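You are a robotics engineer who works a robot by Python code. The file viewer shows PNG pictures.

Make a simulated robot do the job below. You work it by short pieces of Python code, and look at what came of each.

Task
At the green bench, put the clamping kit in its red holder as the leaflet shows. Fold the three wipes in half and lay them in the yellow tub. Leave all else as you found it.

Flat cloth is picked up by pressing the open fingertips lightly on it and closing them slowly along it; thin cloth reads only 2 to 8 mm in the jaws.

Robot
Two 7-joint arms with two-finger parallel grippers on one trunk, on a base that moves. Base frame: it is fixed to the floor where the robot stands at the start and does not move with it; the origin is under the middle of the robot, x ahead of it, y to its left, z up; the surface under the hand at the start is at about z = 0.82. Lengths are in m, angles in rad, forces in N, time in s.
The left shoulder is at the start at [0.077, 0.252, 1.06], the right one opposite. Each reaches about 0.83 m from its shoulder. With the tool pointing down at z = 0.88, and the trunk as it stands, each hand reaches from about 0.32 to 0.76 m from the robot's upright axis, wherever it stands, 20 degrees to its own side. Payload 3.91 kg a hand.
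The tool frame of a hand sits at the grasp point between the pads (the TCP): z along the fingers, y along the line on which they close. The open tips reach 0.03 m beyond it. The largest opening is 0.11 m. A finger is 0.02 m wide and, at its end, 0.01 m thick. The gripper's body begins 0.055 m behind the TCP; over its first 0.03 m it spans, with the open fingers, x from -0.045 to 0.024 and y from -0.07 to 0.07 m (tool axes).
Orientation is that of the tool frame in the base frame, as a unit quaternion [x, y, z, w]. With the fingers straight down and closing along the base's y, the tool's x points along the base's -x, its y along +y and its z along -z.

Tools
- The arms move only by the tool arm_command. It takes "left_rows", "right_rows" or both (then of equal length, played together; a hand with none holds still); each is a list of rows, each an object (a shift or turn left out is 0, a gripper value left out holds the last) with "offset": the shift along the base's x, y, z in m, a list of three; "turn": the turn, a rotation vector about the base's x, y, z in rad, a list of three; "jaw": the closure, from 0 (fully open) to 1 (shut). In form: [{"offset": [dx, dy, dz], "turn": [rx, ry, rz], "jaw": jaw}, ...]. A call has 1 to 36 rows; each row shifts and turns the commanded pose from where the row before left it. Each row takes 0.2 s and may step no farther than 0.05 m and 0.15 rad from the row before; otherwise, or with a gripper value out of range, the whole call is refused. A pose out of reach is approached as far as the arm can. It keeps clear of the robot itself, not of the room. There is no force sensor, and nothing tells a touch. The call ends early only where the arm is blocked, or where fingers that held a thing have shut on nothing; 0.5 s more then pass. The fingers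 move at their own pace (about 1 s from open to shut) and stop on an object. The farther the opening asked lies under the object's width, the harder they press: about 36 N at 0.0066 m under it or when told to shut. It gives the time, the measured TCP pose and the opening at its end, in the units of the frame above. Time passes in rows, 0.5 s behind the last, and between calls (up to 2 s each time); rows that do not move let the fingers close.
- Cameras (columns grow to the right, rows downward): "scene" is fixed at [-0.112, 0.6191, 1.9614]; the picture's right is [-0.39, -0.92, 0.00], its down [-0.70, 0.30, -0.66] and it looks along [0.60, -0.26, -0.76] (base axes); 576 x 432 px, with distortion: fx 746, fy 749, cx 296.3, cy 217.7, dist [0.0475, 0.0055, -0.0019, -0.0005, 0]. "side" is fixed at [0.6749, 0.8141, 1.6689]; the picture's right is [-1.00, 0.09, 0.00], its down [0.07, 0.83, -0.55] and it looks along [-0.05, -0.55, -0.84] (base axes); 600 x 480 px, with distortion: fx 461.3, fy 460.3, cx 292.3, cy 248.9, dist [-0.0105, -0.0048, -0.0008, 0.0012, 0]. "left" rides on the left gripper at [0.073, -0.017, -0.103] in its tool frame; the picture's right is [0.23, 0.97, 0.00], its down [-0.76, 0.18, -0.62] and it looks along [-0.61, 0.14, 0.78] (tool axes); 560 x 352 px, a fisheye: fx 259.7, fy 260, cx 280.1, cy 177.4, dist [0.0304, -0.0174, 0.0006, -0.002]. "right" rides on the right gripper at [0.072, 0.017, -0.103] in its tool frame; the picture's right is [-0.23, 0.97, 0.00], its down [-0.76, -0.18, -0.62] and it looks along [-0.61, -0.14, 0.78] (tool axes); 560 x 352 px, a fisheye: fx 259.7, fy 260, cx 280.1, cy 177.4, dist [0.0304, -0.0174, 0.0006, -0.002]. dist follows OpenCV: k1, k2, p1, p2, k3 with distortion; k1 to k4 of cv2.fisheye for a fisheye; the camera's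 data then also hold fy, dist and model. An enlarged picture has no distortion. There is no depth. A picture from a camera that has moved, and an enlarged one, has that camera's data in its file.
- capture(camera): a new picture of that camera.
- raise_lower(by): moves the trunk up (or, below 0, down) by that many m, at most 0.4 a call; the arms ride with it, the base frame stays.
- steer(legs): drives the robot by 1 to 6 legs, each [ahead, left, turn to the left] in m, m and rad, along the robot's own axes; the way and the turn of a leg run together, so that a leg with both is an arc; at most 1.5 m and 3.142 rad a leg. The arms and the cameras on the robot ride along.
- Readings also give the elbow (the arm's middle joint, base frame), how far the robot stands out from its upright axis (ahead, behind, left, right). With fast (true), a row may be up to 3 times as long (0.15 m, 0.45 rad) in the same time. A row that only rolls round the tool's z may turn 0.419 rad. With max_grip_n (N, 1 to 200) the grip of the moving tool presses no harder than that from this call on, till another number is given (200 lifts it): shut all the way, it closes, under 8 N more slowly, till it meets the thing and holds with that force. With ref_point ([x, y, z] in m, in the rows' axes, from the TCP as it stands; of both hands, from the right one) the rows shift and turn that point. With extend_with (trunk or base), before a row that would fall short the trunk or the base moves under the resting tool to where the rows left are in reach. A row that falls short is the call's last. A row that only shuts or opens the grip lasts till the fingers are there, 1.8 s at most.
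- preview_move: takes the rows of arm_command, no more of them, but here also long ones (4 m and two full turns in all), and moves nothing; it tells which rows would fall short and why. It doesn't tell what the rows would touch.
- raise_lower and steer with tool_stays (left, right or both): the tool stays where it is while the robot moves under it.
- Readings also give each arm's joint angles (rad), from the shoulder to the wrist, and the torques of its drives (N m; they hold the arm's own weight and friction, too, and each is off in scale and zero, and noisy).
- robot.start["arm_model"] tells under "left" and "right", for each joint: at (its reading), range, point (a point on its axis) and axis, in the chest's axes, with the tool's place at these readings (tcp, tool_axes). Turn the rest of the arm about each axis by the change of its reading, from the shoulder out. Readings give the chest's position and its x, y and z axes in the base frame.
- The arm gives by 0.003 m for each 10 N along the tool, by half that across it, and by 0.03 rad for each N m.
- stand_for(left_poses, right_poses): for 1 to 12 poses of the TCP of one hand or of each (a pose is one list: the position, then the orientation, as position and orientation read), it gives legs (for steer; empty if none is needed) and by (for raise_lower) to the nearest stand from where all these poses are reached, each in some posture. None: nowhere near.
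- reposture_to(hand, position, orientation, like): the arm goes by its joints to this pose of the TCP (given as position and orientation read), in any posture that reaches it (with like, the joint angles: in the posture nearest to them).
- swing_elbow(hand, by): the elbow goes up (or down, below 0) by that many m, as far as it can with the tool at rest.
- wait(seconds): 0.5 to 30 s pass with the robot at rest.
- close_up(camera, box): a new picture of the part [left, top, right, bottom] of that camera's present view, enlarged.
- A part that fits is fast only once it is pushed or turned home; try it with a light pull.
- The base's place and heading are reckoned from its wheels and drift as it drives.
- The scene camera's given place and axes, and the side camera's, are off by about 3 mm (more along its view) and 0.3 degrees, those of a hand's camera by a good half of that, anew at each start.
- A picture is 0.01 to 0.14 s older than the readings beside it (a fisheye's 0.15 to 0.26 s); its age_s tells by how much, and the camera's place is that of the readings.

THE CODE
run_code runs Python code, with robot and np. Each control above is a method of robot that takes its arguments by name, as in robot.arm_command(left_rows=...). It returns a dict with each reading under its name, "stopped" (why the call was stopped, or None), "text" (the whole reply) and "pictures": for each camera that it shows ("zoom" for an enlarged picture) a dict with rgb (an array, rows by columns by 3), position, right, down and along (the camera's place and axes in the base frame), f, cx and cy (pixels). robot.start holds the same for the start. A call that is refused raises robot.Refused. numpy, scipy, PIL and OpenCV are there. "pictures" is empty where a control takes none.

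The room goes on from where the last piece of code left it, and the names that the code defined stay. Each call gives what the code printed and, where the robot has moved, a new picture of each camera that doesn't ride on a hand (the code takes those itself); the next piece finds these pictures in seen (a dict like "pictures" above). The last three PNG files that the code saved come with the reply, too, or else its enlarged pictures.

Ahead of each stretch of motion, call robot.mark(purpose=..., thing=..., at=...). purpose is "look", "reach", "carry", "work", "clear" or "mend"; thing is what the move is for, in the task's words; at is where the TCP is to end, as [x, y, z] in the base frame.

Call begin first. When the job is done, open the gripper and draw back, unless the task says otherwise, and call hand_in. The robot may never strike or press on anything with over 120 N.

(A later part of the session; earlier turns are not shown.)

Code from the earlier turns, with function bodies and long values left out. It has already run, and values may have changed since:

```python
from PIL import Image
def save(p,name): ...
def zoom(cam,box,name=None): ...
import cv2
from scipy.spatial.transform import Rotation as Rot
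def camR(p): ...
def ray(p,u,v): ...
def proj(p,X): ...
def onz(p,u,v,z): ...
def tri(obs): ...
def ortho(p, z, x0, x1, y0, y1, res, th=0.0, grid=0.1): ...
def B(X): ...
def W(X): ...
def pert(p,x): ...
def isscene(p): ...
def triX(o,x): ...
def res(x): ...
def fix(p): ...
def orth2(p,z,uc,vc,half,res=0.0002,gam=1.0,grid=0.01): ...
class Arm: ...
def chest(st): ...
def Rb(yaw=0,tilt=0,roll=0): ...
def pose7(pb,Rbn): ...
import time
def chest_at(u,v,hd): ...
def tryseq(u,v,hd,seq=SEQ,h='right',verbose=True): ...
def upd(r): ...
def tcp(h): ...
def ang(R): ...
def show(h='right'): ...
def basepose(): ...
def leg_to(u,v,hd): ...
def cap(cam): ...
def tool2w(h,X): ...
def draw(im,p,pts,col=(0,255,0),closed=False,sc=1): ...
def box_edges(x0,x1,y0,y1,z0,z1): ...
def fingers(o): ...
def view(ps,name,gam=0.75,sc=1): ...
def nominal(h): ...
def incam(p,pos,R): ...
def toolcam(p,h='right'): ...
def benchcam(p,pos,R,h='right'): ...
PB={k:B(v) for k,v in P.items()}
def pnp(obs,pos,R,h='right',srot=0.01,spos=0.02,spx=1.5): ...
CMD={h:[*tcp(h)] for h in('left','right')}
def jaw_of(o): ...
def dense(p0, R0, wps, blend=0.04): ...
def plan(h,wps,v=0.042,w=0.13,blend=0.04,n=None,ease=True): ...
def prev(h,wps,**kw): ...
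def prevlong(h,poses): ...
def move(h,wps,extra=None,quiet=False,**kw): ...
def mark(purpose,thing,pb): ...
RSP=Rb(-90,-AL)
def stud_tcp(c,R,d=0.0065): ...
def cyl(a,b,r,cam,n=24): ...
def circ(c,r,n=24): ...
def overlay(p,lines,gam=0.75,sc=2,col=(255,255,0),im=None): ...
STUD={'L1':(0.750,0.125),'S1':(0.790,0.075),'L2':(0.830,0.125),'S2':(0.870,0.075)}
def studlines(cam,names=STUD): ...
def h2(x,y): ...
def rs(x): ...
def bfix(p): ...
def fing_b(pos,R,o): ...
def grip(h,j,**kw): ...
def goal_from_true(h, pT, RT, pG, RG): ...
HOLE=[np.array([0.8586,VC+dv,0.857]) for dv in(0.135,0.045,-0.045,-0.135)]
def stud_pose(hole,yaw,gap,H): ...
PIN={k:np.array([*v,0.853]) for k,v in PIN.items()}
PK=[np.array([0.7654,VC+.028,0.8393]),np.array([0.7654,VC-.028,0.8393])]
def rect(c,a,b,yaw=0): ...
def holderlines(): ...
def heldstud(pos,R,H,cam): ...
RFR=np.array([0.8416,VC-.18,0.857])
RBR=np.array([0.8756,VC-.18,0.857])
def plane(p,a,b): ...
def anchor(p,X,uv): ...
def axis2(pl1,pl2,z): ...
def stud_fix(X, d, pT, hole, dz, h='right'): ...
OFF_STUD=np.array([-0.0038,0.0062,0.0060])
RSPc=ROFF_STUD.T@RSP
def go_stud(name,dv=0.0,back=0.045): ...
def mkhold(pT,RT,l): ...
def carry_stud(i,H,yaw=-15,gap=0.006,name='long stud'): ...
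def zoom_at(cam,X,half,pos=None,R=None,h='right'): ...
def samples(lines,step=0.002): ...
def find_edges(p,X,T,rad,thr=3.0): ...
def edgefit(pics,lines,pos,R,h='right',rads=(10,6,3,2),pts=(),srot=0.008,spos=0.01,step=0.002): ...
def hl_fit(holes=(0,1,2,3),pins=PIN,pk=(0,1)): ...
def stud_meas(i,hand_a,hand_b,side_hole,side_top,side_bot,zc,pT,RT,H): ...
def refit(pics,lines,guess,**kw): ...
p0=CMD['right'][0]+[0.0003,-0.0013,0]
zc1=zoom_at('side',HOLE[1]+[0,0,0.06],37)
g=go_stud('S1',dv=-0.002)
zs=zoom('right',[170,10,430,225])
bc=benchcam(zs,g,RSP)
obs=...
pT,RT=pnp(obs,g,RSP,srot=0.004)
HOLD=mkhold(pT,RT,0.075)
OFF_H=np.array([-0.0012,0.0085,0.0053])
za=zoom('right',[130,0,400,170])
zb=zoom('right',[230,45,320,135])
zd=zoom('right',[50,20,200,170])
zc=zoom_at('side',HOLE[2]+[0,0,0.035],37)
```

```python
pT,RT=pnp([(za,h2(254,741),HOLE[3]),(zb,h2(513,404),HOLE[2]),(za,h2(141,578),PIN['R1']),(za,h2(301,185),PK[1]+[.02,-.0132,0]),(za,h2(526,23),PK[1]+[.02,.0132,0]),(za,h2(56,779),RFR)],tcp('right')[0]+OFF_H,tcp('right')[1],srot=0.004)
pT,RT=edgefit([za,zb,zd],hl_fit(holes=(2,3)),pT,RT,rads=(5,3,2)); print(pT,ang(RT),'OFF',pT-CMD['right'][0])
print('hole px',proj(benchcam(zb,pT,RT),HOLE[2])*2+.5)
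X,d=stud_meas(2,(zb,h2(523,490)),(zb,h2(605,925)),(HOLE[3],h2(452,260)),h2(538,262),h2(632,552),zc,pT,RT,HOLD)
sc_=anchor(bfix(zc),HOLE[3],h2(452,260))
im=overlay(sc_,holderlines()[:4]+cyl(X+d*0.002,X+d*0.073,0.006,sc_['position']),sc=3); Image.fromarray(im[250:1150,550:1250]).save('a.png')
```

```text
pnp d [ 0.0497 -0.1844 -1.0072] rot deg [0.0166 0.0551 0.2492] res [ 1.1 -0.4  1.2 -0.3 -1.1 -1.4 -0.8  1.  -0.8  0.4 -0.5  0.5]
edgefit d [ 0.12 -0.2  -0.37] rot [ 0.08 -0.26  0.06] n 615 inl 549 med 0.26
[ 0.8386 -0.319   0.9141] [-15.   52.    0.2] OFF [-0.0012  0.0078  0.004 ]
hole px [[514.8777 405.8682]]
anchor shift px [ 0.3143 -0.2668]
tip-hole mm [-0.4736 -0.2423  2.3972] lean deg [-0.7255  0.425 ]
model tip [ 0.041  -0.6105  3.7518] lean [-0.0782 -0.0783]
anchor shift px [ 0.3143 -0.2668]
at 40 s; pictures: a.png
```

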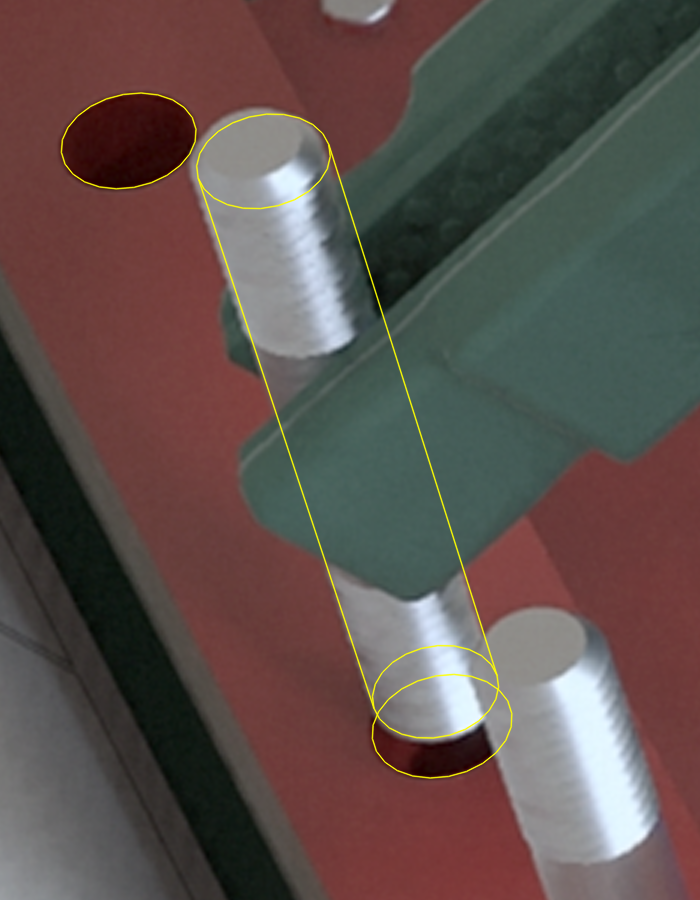

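```python
p0=CMD['right'][0]+[0.0,0.0002,0]
move('right',[(p0+[0,0,-0.028],None)],v=0.006)
za=zoom('right',[200,50,360,190]); zc1=zoom_at('side',HOLE[2]+[0,0,0.035],37)
Image.fromarray(np.hstack([overlay(za,[],sc=1)[:479],overlay(zc1,[],sc=1)[:479]])).save('a.png')
```

```text
right t=41.6 tcp [ 0.84   -0.3276  0.8825] yaw/tilt/roll [-15.   51.8  -0.3] open 0.0104 elbow [ 0.41 -0.39  1.03] q [ 2.5   1.84 -2.03  1.91 -2.42  0.87 -2.15]
   vs cmd mm [ 0.1 -1.   0.4] deg [-0.12 -0.14 -0.24]
at 42 s; pictures: scene, side, a.png
```

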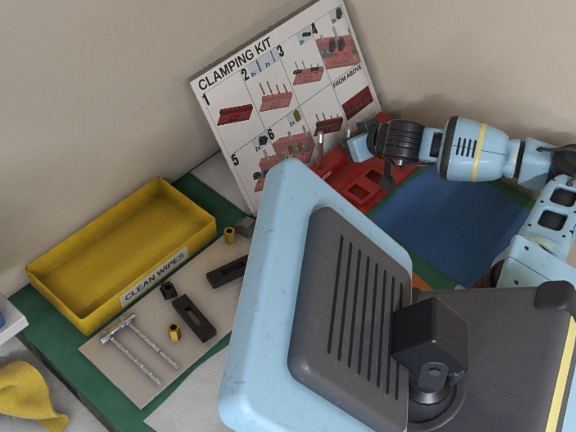

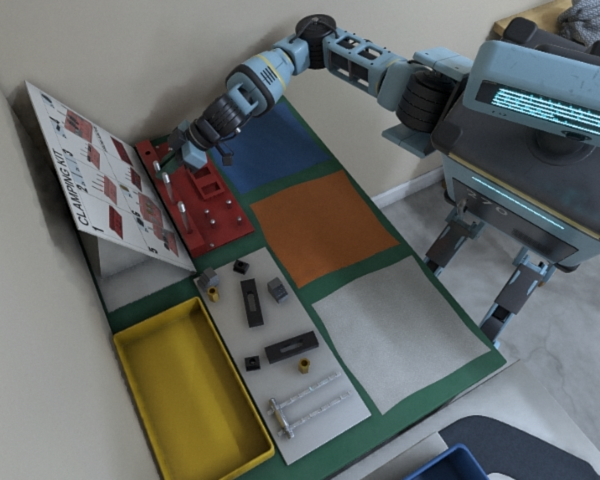

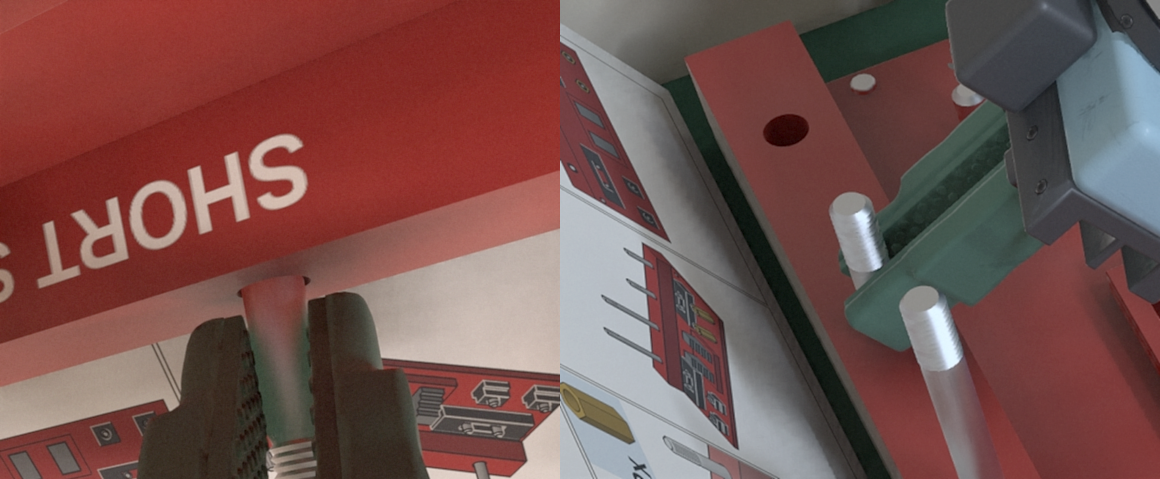

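```python
mark('clear','short stud',CMD['right'][0])
grip('right',jaw_of(0.024))
def go_stud(name,dv=0.0,back=0.045):
    u,l=STUD[name]; g=stud_tcp([u,0.2905+dv,0.841],RSP); gp=g-OFF_STUD
    p,R=CMD['right']
    wps=[(p-R[:,2]*back,None),(np.array([0.76,-0.02,0.975]),Rb(-45,18)),(gp+[0,0,0.065],RSPc),(gp,RSPc)]
    mark('reach','short stud',gp)
    rows,_=plan('right',wps,blend=[0.025,0.08,0.03]); print(robot.preview_move(right_rows=rows)['text'])
    move('right',wps,blend=[0.025,0.08,0.03])
    return g
g=go_stud('S2',dv=-0.002)
zs=zoom('right',[120,10,380,225]); bc=benchcam(zs,g,RSP)
Image.fromarray(overlay(bc,studlines(bc['position'],['S2'])+[np.array([PB['matNL'],PB['matFL']])])).save('a.png')
```

```text
right t=42.2 tcp [ 0.8401 -0.3275  0.8825] yaw/tilt/roll [-15.   51.8  -0.3] open 0.0235 elbow [ 0.41 -0.39  1.03] q [ 2.49  1.84 -2.03  1.91 -2.42  0.87 -2.15]
every row is in reach
right t=46.8 tcp [0.8738 0.2671 0.8536] yaw/tilt/roll [-90.3 -38.5   0.3] open 0.0235 elbow [ 0.68 -0.09  1.03] q [ 2.03  0.52 -1.56  1.18 -1.23  0.95 -0.72]
   vs cmd mm [-0.  -0.7  0.1] deg [-0.08  0.18  0.13]
at 47 s; pictures: scene, side, a.png
```

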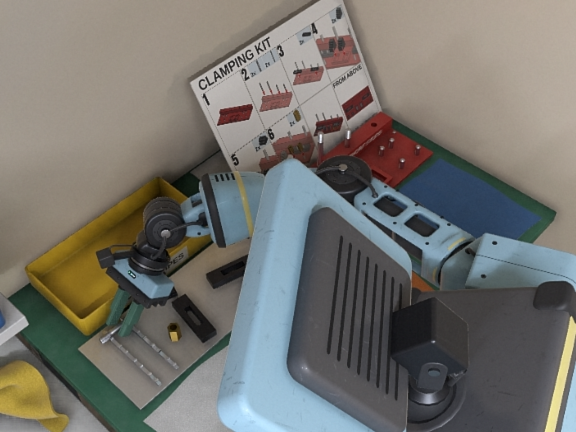

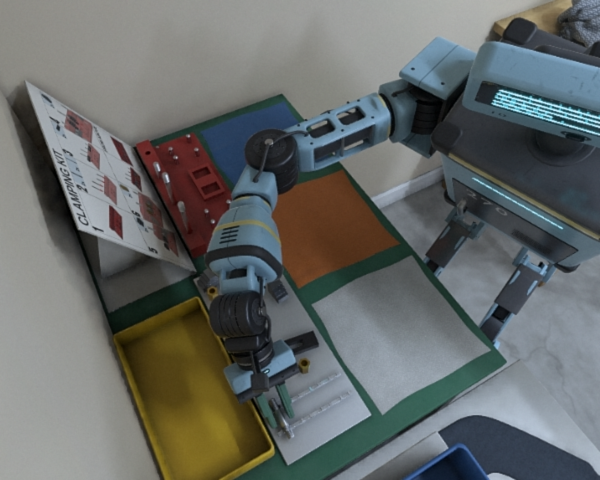

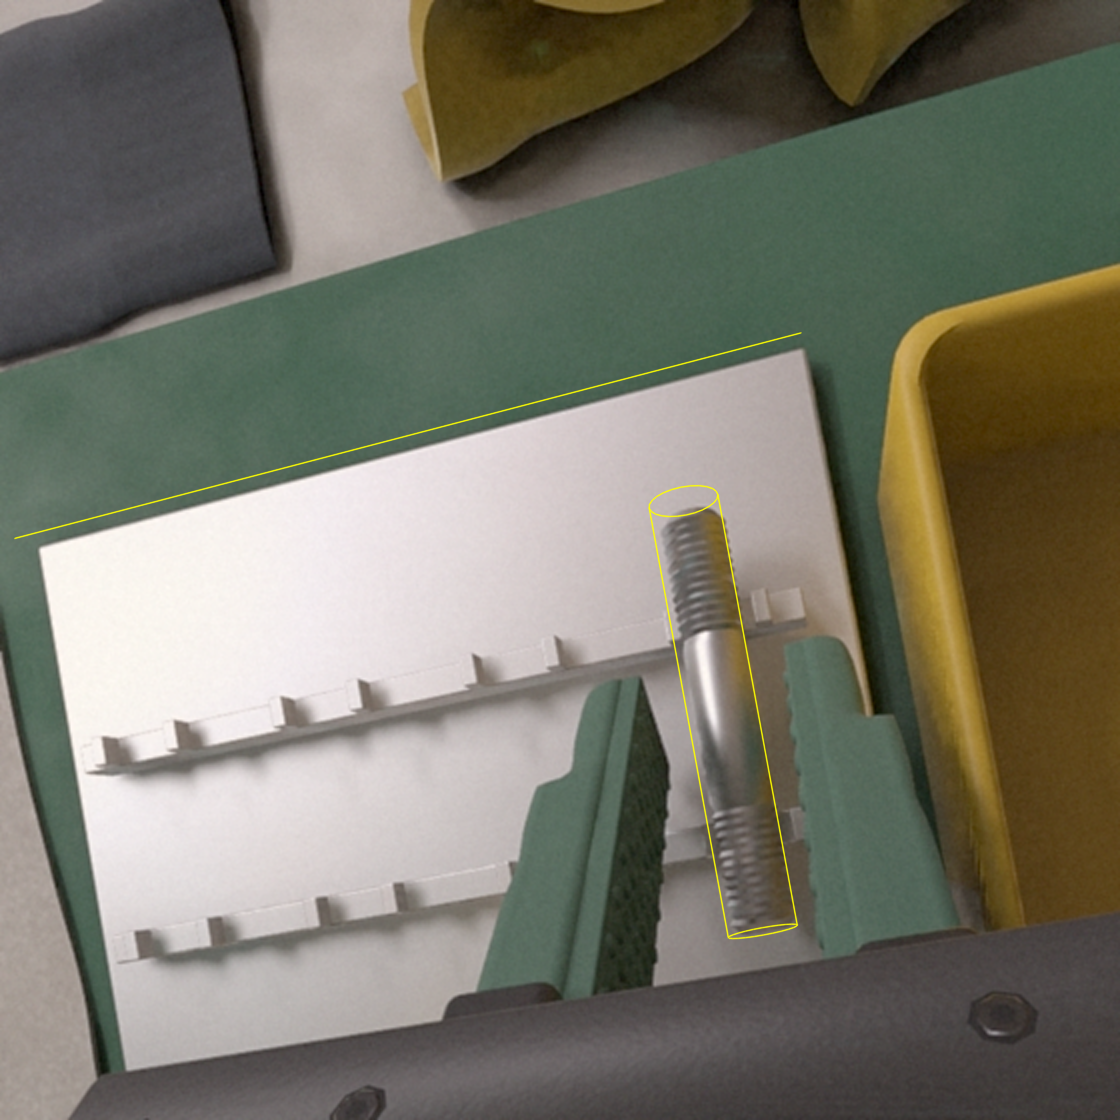

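```python
obs=[(zs,h2(39,548),PB['matNL']),(zs,h2(803,349),PB['matFL']),(zs,h2(714,635),[.870,.3055,.841]),(zs,h2(744,809),[.870,.2755,.841])]
pT,RT=pnp(obs,g,RSP,srot=0.003); print(pT,ang(RT))
HOLD=mkhold(pT,RT,0.075)
```

```text
pnp d [-0.3515  0.5552  4.8973] rot deg [ 0.0116  0.0391 -0.0124] res [-0.5 -0.1  0.6  0.1 -0.2  1.9  0.1 -1.9]
[0.8696 0.2746 0.8644] [-90. -38.  -0.]
{'c': array([-0.0019,  0.    ,  0.0282]), 's': array([0.7879, 0.    , 0.6158]), 'l': 0.075}
at 47 s; pictures: none, as the robot has not moved
```

```python
move('right',[(CMD['right'][0]+[0,0,-0.003],None)],v=0.01,ease=False,quiet=True)
grip('right',1.0)
HOLD=mkhold(pT+[0,0,-0.003],RT,0.075)
OFF_H=np.array([-0.0012,0.008,0.0035])
pG,RG=carry_stud(3,HOLD,name='short stud',gap=0.005)
za=zoom('right',[190,0,440,170]); zb=zoom('right',[230,45,320,135]); zc=zoom_at('side',HOLE[3]+[0,0.01,0.035],37)
view([za],'a.png',sc=2); view([zb],'b.png',sc=2); view([zc],'c.png',sc=2)
```

```text
right t=47.9 tcp [0.8737 0.2668 0.8505] yaw/tilt/roll [-90.2 -38.5   0.3] open 0.0104 elbow [ 0.68 -0.09  1.03] q [ 2.02  0.52 -1.56  1.18 -1.23  0.94 -0.72]
{'c': array([-0.    ,  0.    ,  0.0259]), 's': array([0.7879, 0.    , 0.6158]), 'l': 0.075}
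every row is in reach
right t=53.2 tcp [ 0.84   -0.4171  0.9117] yaw/tilt/roll [-14.9  52.   -0.4] open 0.0104 elbow [ 0.39 -0.39  1.02] q [ 2.53  1.9  -1.92  1.69 -2.14  0.8  -2.57]
   vs cmd mm [-0.  -0.8 -0.2] deg [-0.21 -0.24 -0.13]
at 53 s; pictures: scene, side, a.png, b.png, c.png
```

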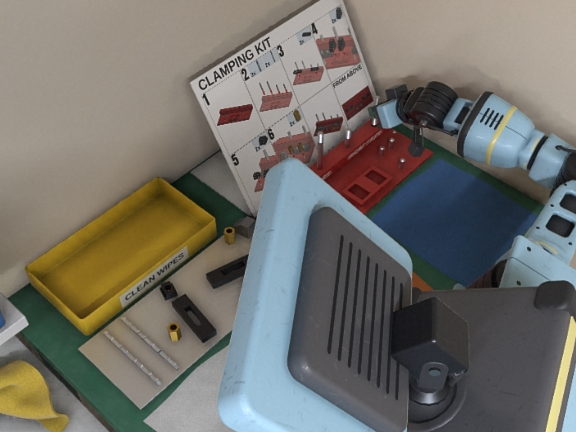

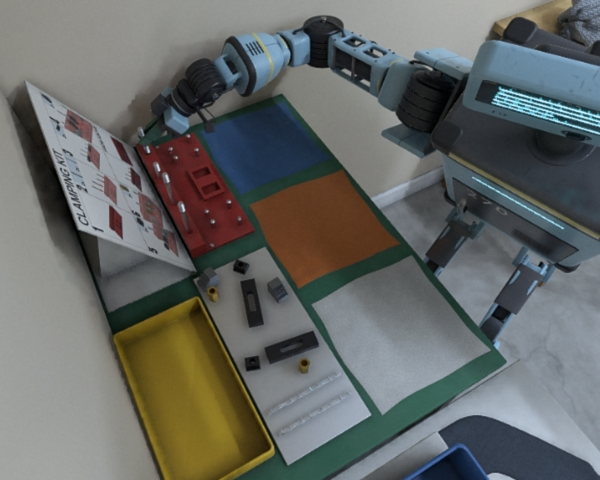

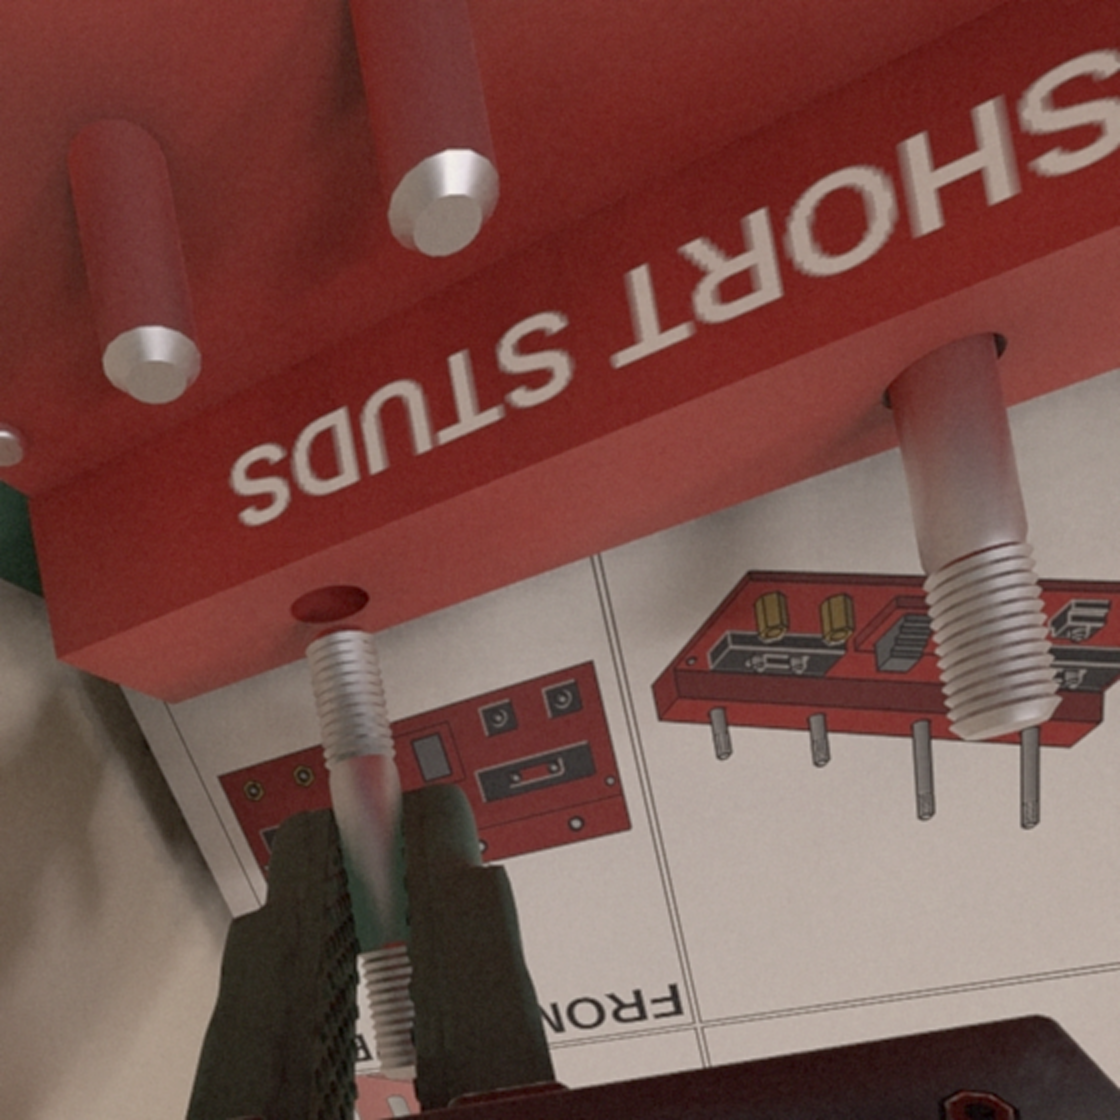

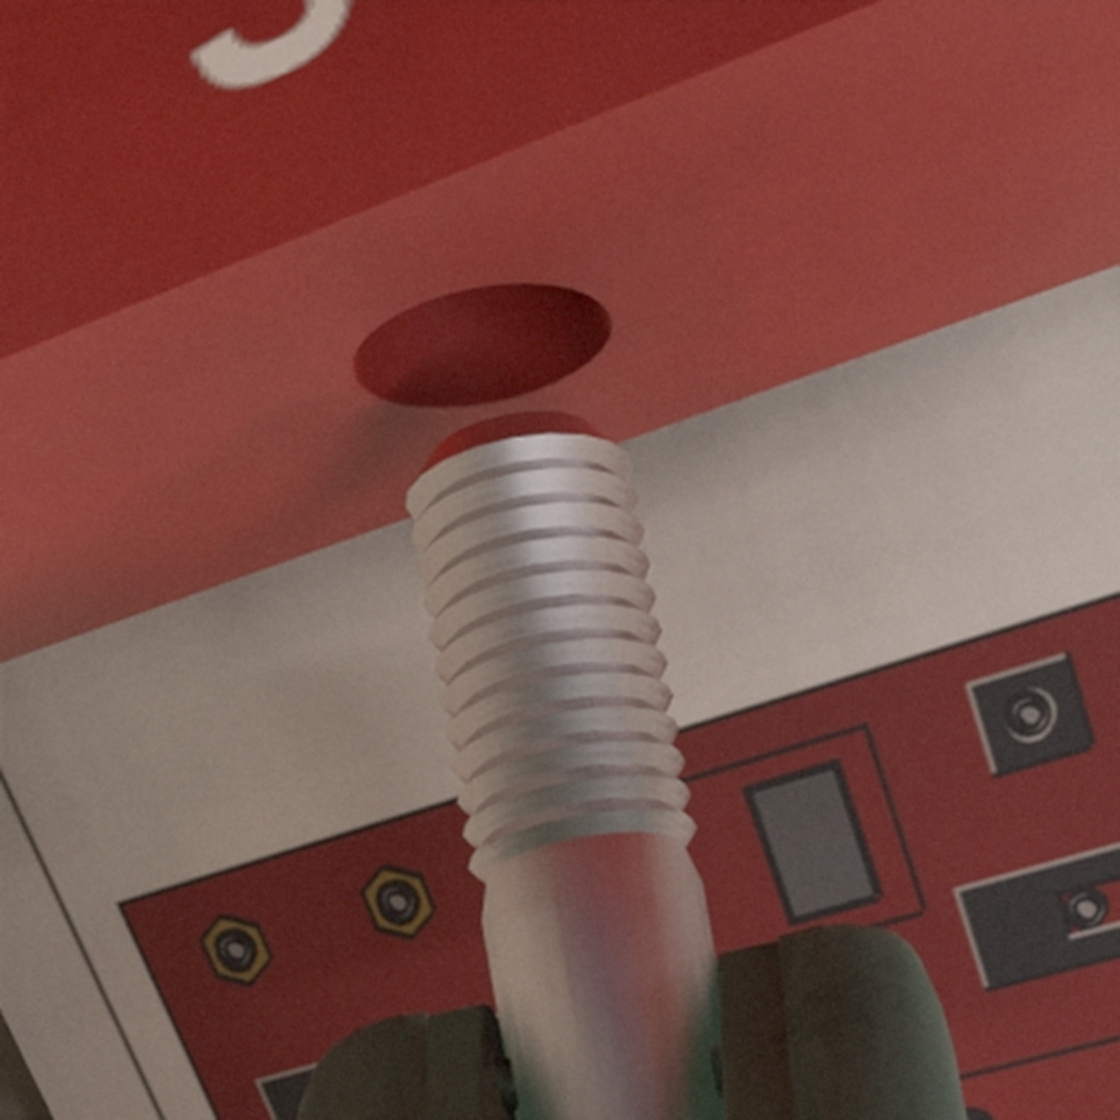

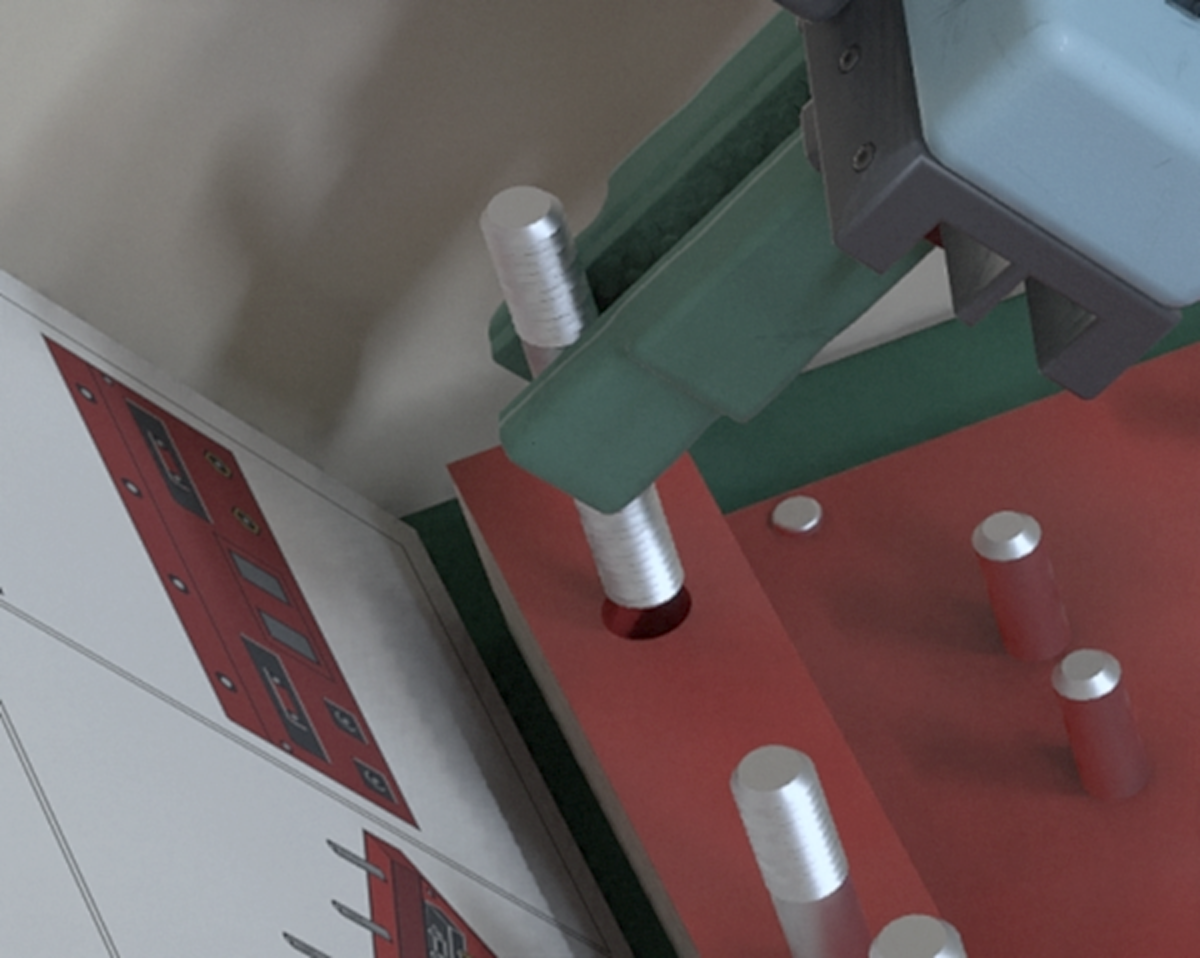

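```python
pT,RT=pnp([(zb,h2(482,345),HOLE[3]),(za,h2(448,225),PIN['R1']),(za,h2(156,383),PIN['R2']),(za,h2(59,659),RFR),(za,h2(174,704),RBR),(za,h2(945,373),HOLE[2])],tcp('right')[0]+OFF_H,tcp('right')[1],srot=0.004)
pT,RT=edgefit([za,zb],hl_fit(holes=(3,)),pT,RT,rads=(4,3,2)); print(pT,ang(RT),'OFF',pT-CMD['right'][0])
print('hole px',proj(benchcam(zb,pT,RT),HOLE[3])*2+.5)
X,d=stud_meas(3,(zb,h2(519,483)),(zb,h2(597,910)),(HOLE[3],h2(647,606)),h2(520,207),h2(640.5,576),zc,pT,RT,HOLD)
```

```text
pnp d [0.7473 1.254  2.0629] rot deg [-0.0783 -0.0667  0.1593] res [ 1.1  0.3 -1.   0.  -0.4 -0.4 -0.9 -0.1  0.3  0.  -0.4 -0.4]
edgefit d [ 0.35 -0.16 -0.12] rot [0.11 0.07 0.07] n 316 inl 266 med 0.34
[ 0.8399 -0.408   0.9171] [-14.7  52.   -0.3] OFF [-0.0001  0.0083  0.0052]
hole px [[482.5824 346.6546]]
anchor shift px [ 0.4688 -0.4564]
tip-hole mm [-0.4946  0.8387  5.5213] lean deg [-1.111   0.5371]
model tip [1.0028 0.2014 6.7258] lean [0.0684 0.1745]
at 53 s; pictures: none, as the robot has not moved
```

```python
p0=CMD['right'][0]+[0.0001,-0.0007,0]
move('right',[(p0+[0,0,-0.002],None),(p0+[0,0,-0.031],None)],v=0.006,blend=0.001)
za=zoom('right',[200,50,360,190]); zc1=zoom_at('side',HOLE[3]+[0,0.01,0.035],37)
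Image.fromarray(np.hstack([overlay(za,[],sc=1)[:479],overlay(zc1,[],sc=1)[:479]])).save('a.png')
```

```text
right t=55.2 tcp [ 0.8404 -0.4173  0.8809] yaw/tilt/roll [-14.6  52.   -0.6] open 0.0104 elbow [ 0.39 -0.39  1.02] q [ 2.49  1.9  -1.99  1.67 -2.19  0.7  -2.5 ]
   vs cmd mm [ 0.2 -0.3 -0. ] deg [-0.35 -0.19 -0.08]
at 55 s; pictures: scene, side, a.png
```

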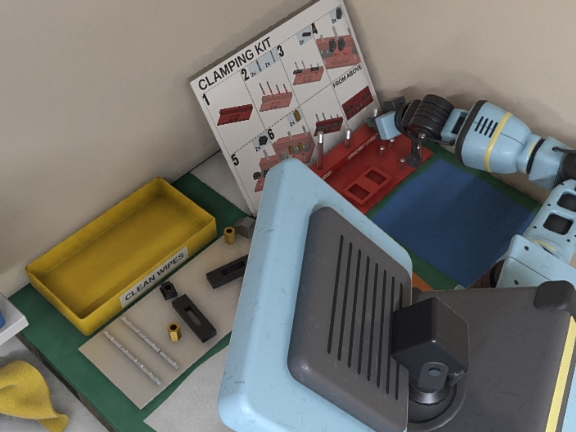

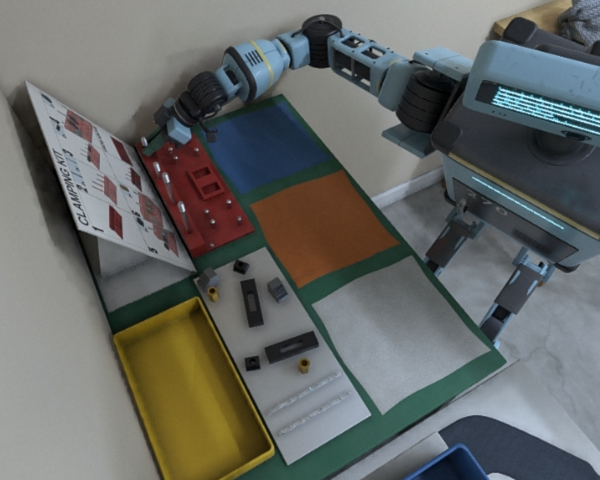

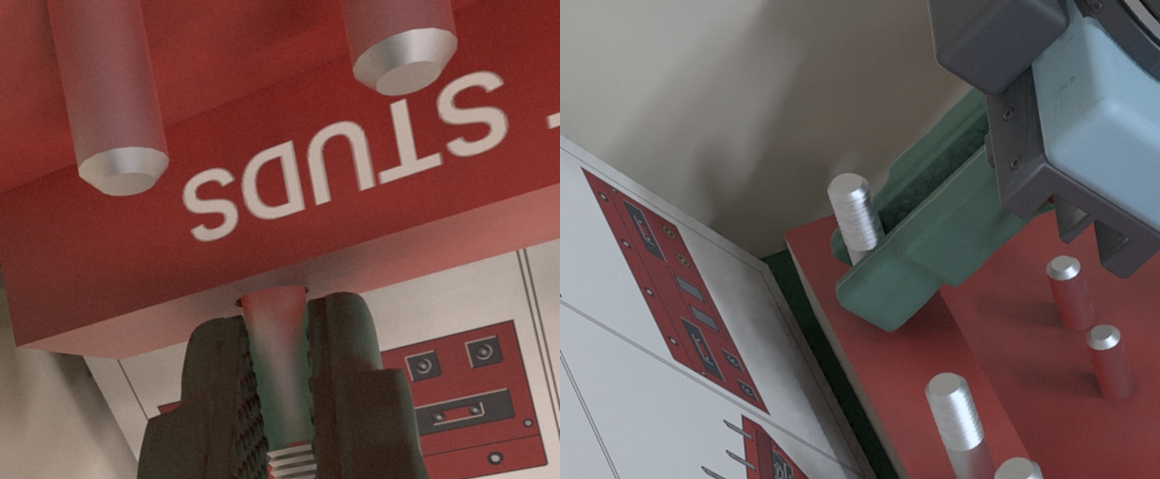

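```python
mark('clear','short stud',CMD['right'][0])
grip('right',jaw_of(0.028))
def Rz(d): return Rot.from_euler('z',d,degrees=True).as_matrix()
CLA=dict(c=np.array([0.814,0.0629,0.841]),yaw=73.7); CLB=dict(c=np.array([0.7898,0.1843,0.841]),yaw=-8.4)
TL=12
RG=Rb(CLA['yaw']-90,TL); gT=np.array([CLA['c'][0],CLA['c'][1],0.835])-RG[:,2]*0.0255; print(gT)
OFF=np.array([-0.003,0.007,0.006]); gp=gT-OFF
p,R=CMD['right']
wps=[(p-R[:,2]*0.05,None),(np.array([0.77,-0.15,0.97]),Rb(-16,25),0.3),(gp+[0,0,0.075],RG,0.0),(gp+[0,0,0.028],RG)]
prev('right',wps,blend=[0.025,0.08,0.03])
mark('reach','strap clamp',gp)
move('right',wps,blend=[0.025,0.08,0.03])
zs=zoom('right',[150,30,420,230]); p0,R0_=tcp('right')
def clamplines(c,yaw,side=False):
    L=[rect(c,0.100,0.030,yaw),rect(c,0.0465,0.0125,yaw)]
    if side: L.append(rect(np.array(c)-[0,0,0.016],0.100,0.030,yaw))
    return L
Image.fromarray(overlay(benchcam(zs,p0+OFF,R0_),clamplines(CLA['c'],CLA['yaw'],True))).save('a.png')
```

```text
right t=55.8 tcp [ 0.8405 -0.4174  0.8806] yaw/tilt/roll [-14.9  51.8  -0.3] open 0.0284 elbow [ 0.39 -0.39  1.02] q [ 2.49  1.89 -1.99  1.67 -2.18  0.7  -2.5 ]
[0.8089 0.0644 0.8599]
16 rows: every row is in reach
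right t=59.4 tcp [0.8123 0.0577 0.8816] yaw/tilt/roll [-16.3  12.2  -0.4] open 0.1099 elbow [ 0.65 -0.21  1.09] q [ 2.31  0.88 -1.78  1.8  -1.7   1.47 -1.6 ]
   vs cmd mm [ 0.4  0.3 -0.3] deg [-0.41 -0.06 -0.11]
at 59 s; pictures: scene, side, a.png
```

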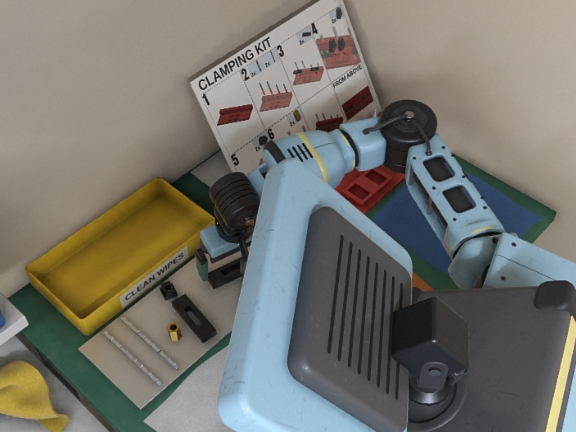

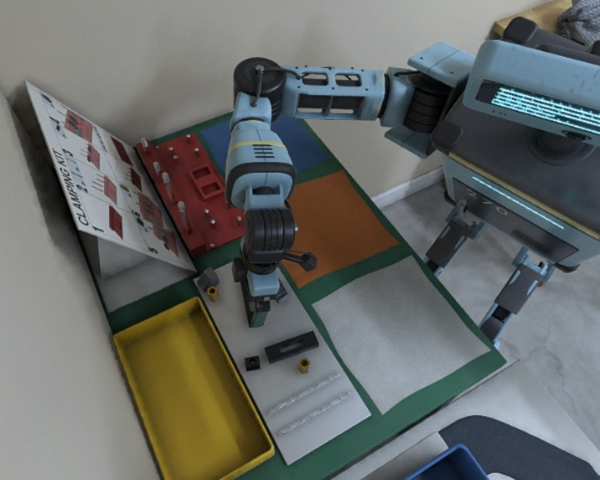

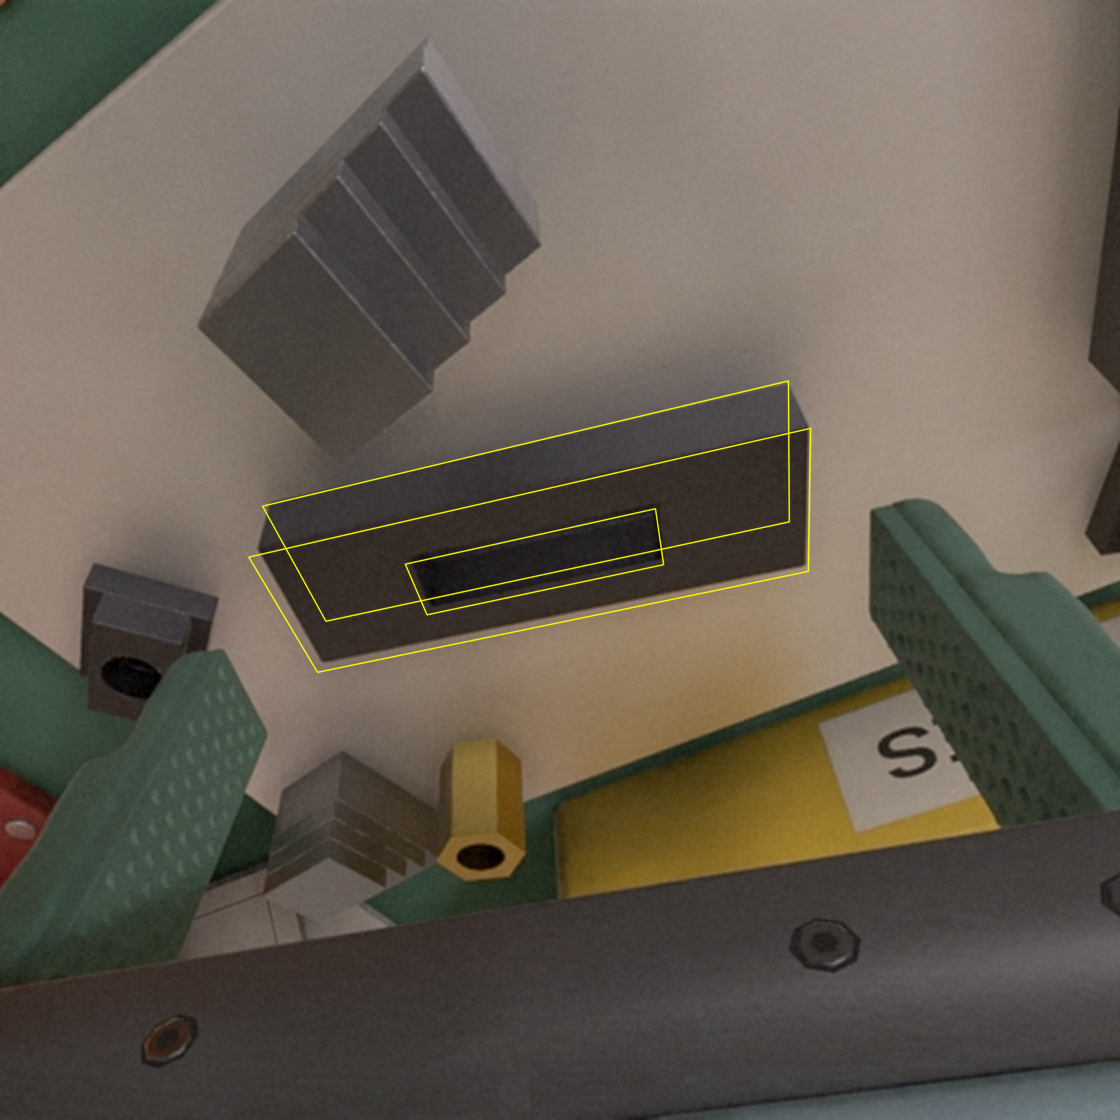

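```python
def cl_pts(c,yaw,L=0.0998,Wd=0.0296):
    a=Rz(yaw)@[1,0,0]; b=Rz(yaw)@[0,1,0]   # b points to the near side for clamp A
    return [c-a*L/2+b*Wd/2,c-a*L/2-b*Wd/2,c+a*L/2-b*Wd/2,c+a*L/2+b*Wd/2]
cp_=cl_pts(np.array([0.814,0.0629,0.8405]),73.7)
obs=[(zs,h2(259,549),cp_[0]),(zs,h2(324,661),cp_[1]),(zs,h2(806,565),cp_[2]),(zs,h2(810,427),cp_[3]),(zs,h2(480,856),PB['nutA']),(zs,h2(131,677),PB['tnA']),(zs,h2(19,828),PB['scr1']),
(zs,h2(198,327),[0.7473,0.048,0.8595]),(zs,h2(295,233),[0.745,0.0655,0.8595]),(zs,h2(433,388),[0.7696,0.069,0.8595])]
pT,RT=pnp(obs,p0+OFF,R0_,srot=0.006); print(pT,ang(RT),'OFF',pT-CMD['right'][0])
bc=benchcam(zs,pT,RT)
def onvert(p,uv,X):
    o,d=ray(p,*uv); t=np.linalg.lstsq(np.c_[[0,0,1.],-d],o-X,rcond=None)[0]; return X[2]+t[0]
print('bottom z',onvert(bc,h2(268,505),cp_[0]),onvert(bc,h2(790,382),cp_[3]))
print('block bottom z',onvert(bc,h2(243,232),np.array([0.7473,0.048,0.8595])))
print([onz(bc,*h2(*q),0.8405) for q in[(259,549),(324,661),(806,565),(810,427)]])
```

```text
pnp d [-1.1524 -0.7092  3.0837] rot deg [0.045  0.1166 0.6311] res [ 0.1 -1.4 -0.3 -0.4  0.4 -0.4  0.3 -1.1  0.1  0.1  0.9  0.5  0.3  0.7  0.4 -0.7 -1.2  0.4 -0.4  2.1]
[0.8082 0.0639 0.8907] [-15.7  12.   -0.4] OFF [-0.0037  0.0066  0.0087]
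bottom z 0.8275271599877297 0.8255658244038879
block bottom z 0.8271942168676951
[array([0.7862, 0.0187, 0.8405]), array([0.8145, 0.0108, 0.8405]), array([0.8423, 0.1064, 0.8405]), array([0.8141, 0.1147, 0.8405])]
at 59 s; pictures: none, as the robot has not moved
```

```python
gT=np.array([0.8091,0.0641,0.8604]); gp,gR=goal_from_true('right',pT,RT,gT,RG)
move('right',[(gp,gR)],v=0.015)
grip('right',1.0)
zs=zoom('right',[150,30,420,230]); zk=zoom('right',[185,80,385,200])
pT,RT=edgefit([zs,zk],[rect([0.8143,0.0627,0.8405],0.0998,0.0296,73.7)],gT,RG,rads=(8,5,3,2),srot=0.005)
Image.fromarray(overlay(benchcam(zk,pT,RT),clamplines([0.8143,0.0627,0.8405],73.7))).save('a.png'); print(pT,ang(RT))
```

```text
right t=60.4 tcp [0.8122 0.0577 0.8536] yaw/tilt/roll [-17.   12.    0.2] open 0.1099 elbow [ 0.65 -0.21  1.08] q [ 2.25  0.88 -1.79  1.8  -1.74  1.42 -1.57]
   vs cmd mm [-0.7  0.2  1.9] deg [-0.2   0.03 -0.11]
right t=61.4 tcp [0.8124 0.0575 0.8533] yaw/tilt/roll [-16.9  12.1  -0.2] open 0.0995 elbow [ 0.65 -0.21  1.08] q [ 2.25  0.88 -1.79  1.8  -1.74  1.43 -1.57]
edgefit d [-0.19  0.22 -2.44] rot [ 0.07 -0.07  0.02] n 243 inl 207 med 0.19
[0.8089 0.0643 0.858 ] [-16.3  12.1   0.1]
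at 61 s; pictures: scene, side, a.png
```

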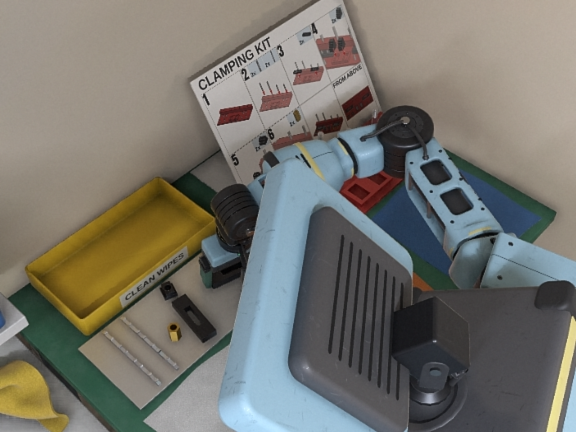

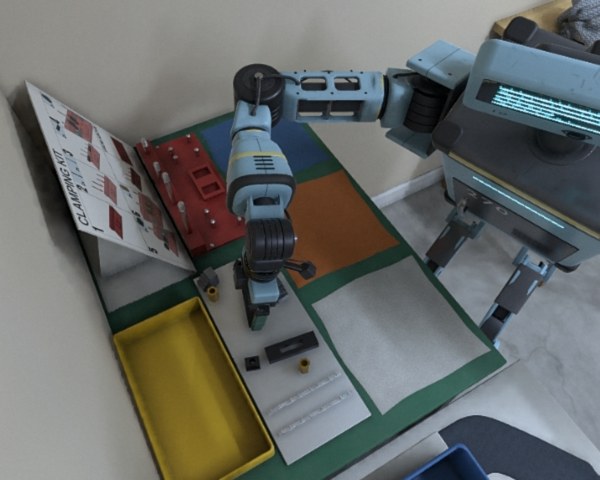

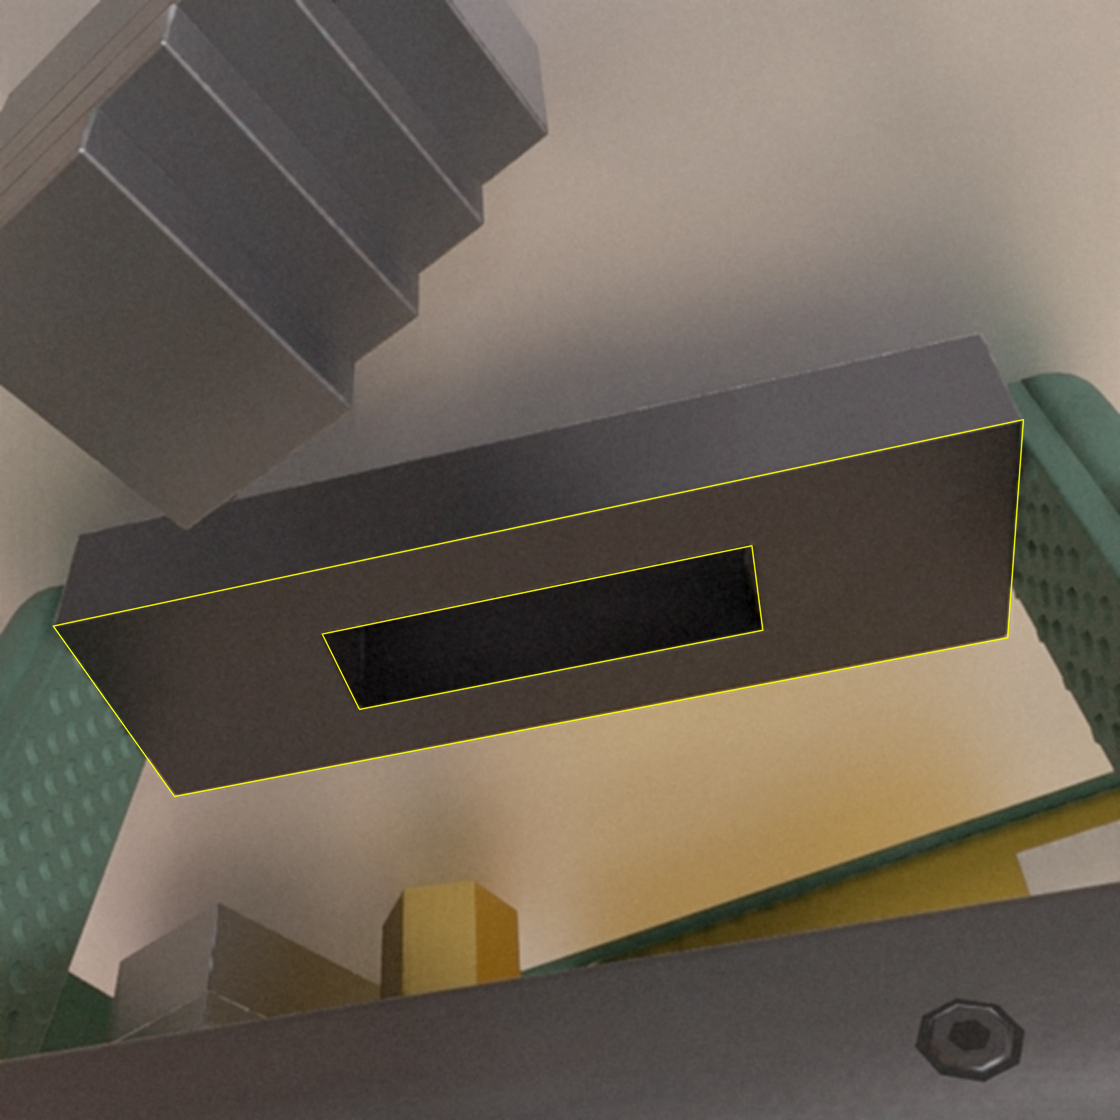

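```python
r=robot.capture(camera='right'); print(r['text'], r['pictures']['right']['age_s'])
zs=zoom('right',[150,30,420,230]); zk=zoom('right',[185,80,385,200])
pT,RT=edgefit([zs,zk],[rect([0.8143,0.0627,0.8405],0.0998,0.0296,73.7)],pT,RT,rads=(4,3,2),srot=0.005)
def hold_of(pT,RT,c,yaw): return dict(p=RT.T@(np.array(c)-pT),R=RT.T@Rz(yaw))
def tool_for(H,c,yaw):
    R=Rz(yaw)@H['R'].T; return np.array(c)-R@H['p'],R
def part_of(H,pT,RT): return pT+RT@H['p'],RT@H['R']
HOLD=hold_of(pT,RT,[0.8143,0.0627,0.8405],73.7); print(HOLD)
CLpos=[(PIN['L1']+PIN['L2'])/2,(PIN['R1']+PIN['R2'])/2]
pG,RG=tool_for(HOLD,CLpos[0]+[0,0,0.014+0.006],90); print(pG,ang(RG))
OFF=np.array([-0.003,0.0075,0.0045]); gp=pG-OFF; p=CMD['right'][0]
wps=[(p+[0,0,0.06],None),(gp+[0,0,0.03],RG),(gp,RG)]
prev('right',wps,blend=[0.03,0.025])
mark('carry','strap clamp',gp-[0,0,0.029]); move('right',wps,blend=[0.03,0.025])
t_=time.time()
for i in range(3):
    r=robot.capture(camera='right'); print(r['text'],r['pictures']['right']['position'],r['pictures']['right']['age_s'],time.time()-t_)
    if i==0: im0=r['pictures']['right']['rgb']
print(np.abs(cv2.GaussianBlur(im0,(5,5),1).astype(int)-cv2.GaussianBlur(r['pictures']['right']['rgb'],(5,5),1)).max())
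```

```text
taken 0.213
edgefit d [ 0.   -0.05  0.  ] rot [0.05 0.   0.06] n 246 inl 209 med 0.2
{'p': array([-0.0019, -0.    ,  0.0182]), 'R': array([[-0.0008,  0.978 , -0.2085],
       [ 1.    ,  0.0013,  0.0024],
       [ 0.0026, -0.2085, -0.978 ]])}
[ 0.7979 -0.1666  0.8905] [ 0.  12.   0.1]
10 rows: every row is in reach
right t=63.9 tcp [ 0.8012 -0.1744  0.8857] yaw/tilt/roll [-0.2 11.9  0.1] open 0.0995 elbow [ 0.51 -0.35  1.06] q [ 2.31  1.49 -1.72  1.88 -1.69  1.43 -2.41]
   vs cmd mm [ 0.3 -0.3 -0.3] deg [-0.08  0.17 -0.27]
taken [0.7109 0.1483 0.9705] 0.209 0.8261764049530029
taken [0.7109 0.1483 0.9705] 0.209 1.049614429473877
taken [0.7109 0.1483 0.9705] 0.209 1.2728002071380615
7
at 64 s; pictures: scene, side, 162_zoom.png, 163_zoom.png
```

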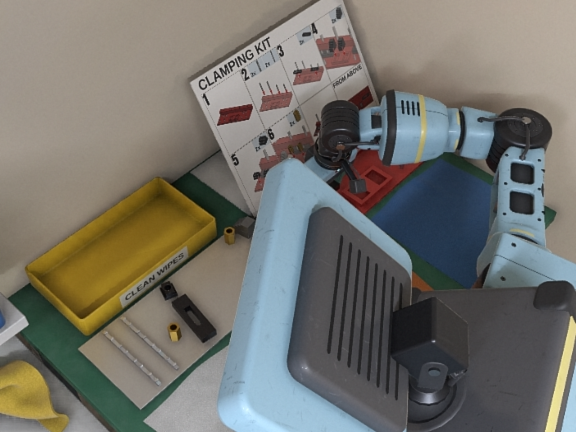

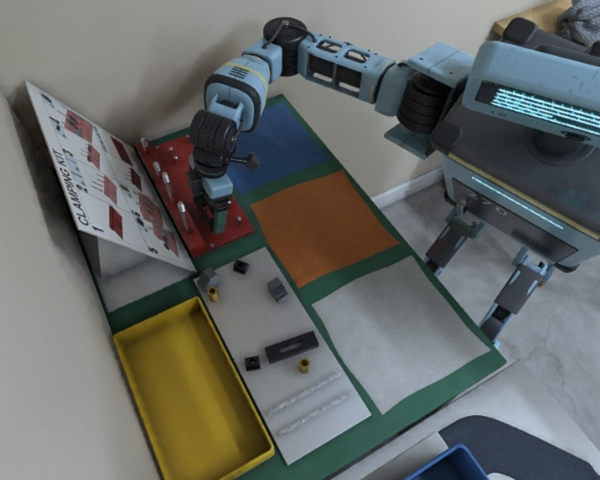

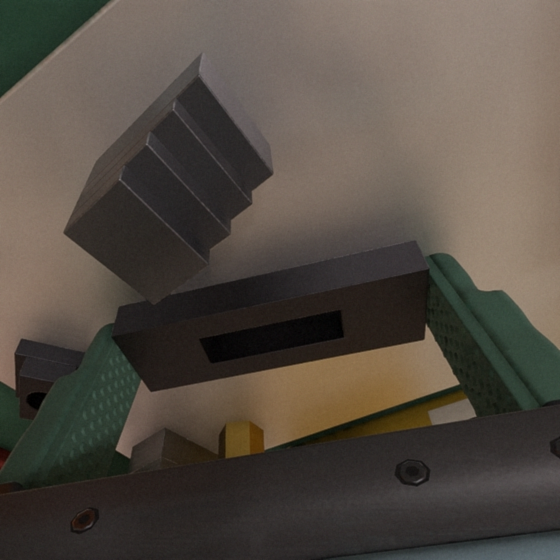

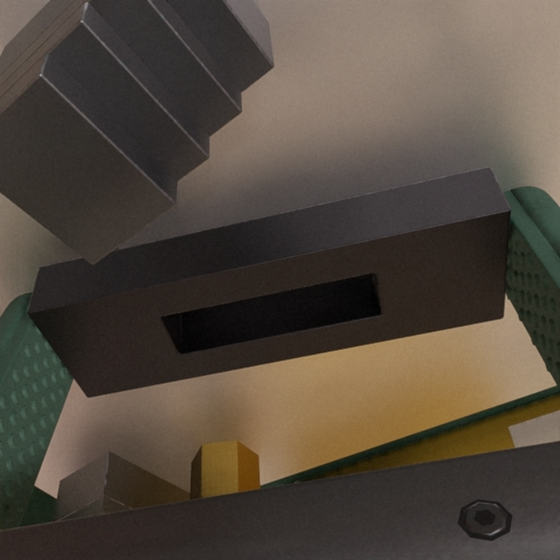

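```python
r=robot.capture(camera='right'); print(r['text'],r['pictures']['right']['position'],r['pictures']['right']['age_s'], r.keys())
im1=r['pictures']['right']['rgb']
print(np.abs(cv2.GaussianBlur(im0,(5,5),1).astype(int)-cv2.GaussianBlur(im1,(5,5),1)).max())
zs=zoom('right',[110,0,420,230]); zk=zoom('right',[185,50,385,200]); zd=zoom('right',[40,20,220,200])
pT,RT=edgefit([zs,zk,zd],hl_fit(holes=(),pins=['T1','T2','L1','L2']),tcp('right')[0]+OFF,tcp('right')[1],rads=(12,8,5,3,2))
c,Rp=part_of(HOLD,pT,RT); print('clamp-target mm',(c-CLpos[0])*1000,Rot.from_matrix(Rp).as_euler('ZYX',degrees=True),'OFF',pT-CMD['right'][0])
def partlines(L,c,Rp): return [l@Rp.T+c for l in L]
CLL=clamplines([0,0,0],0)
Image.fromarray(overlay(benchcam(zs,pT,RT),holderlines()[4:]+partlines(CLL,c,Rp))).save('a.png')
zc=zoom_at('side',CLpos[0],45); Image.fromarray(overlay(bfix(zc),holderlines()+partlines(CLL,c,Rp))).save('b.png')
```

```text
taken [0.7109 0.1483 0.9705] 0.209 dict_keys(['stopped', 'text', 'taken', 'pictures'])
33
edgefit d [0.29 1.12 0.17] rot [0.11 0.13 0.57] n 925 inl 791 med 0.21
clamp-target mm [ 0.4863  0.8809 19.8807] [90.305  -0.0282  0.2956] OFF [-0.0024  0.0083  0.0044]
at 64 s; pictures: a.png, b.png
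```

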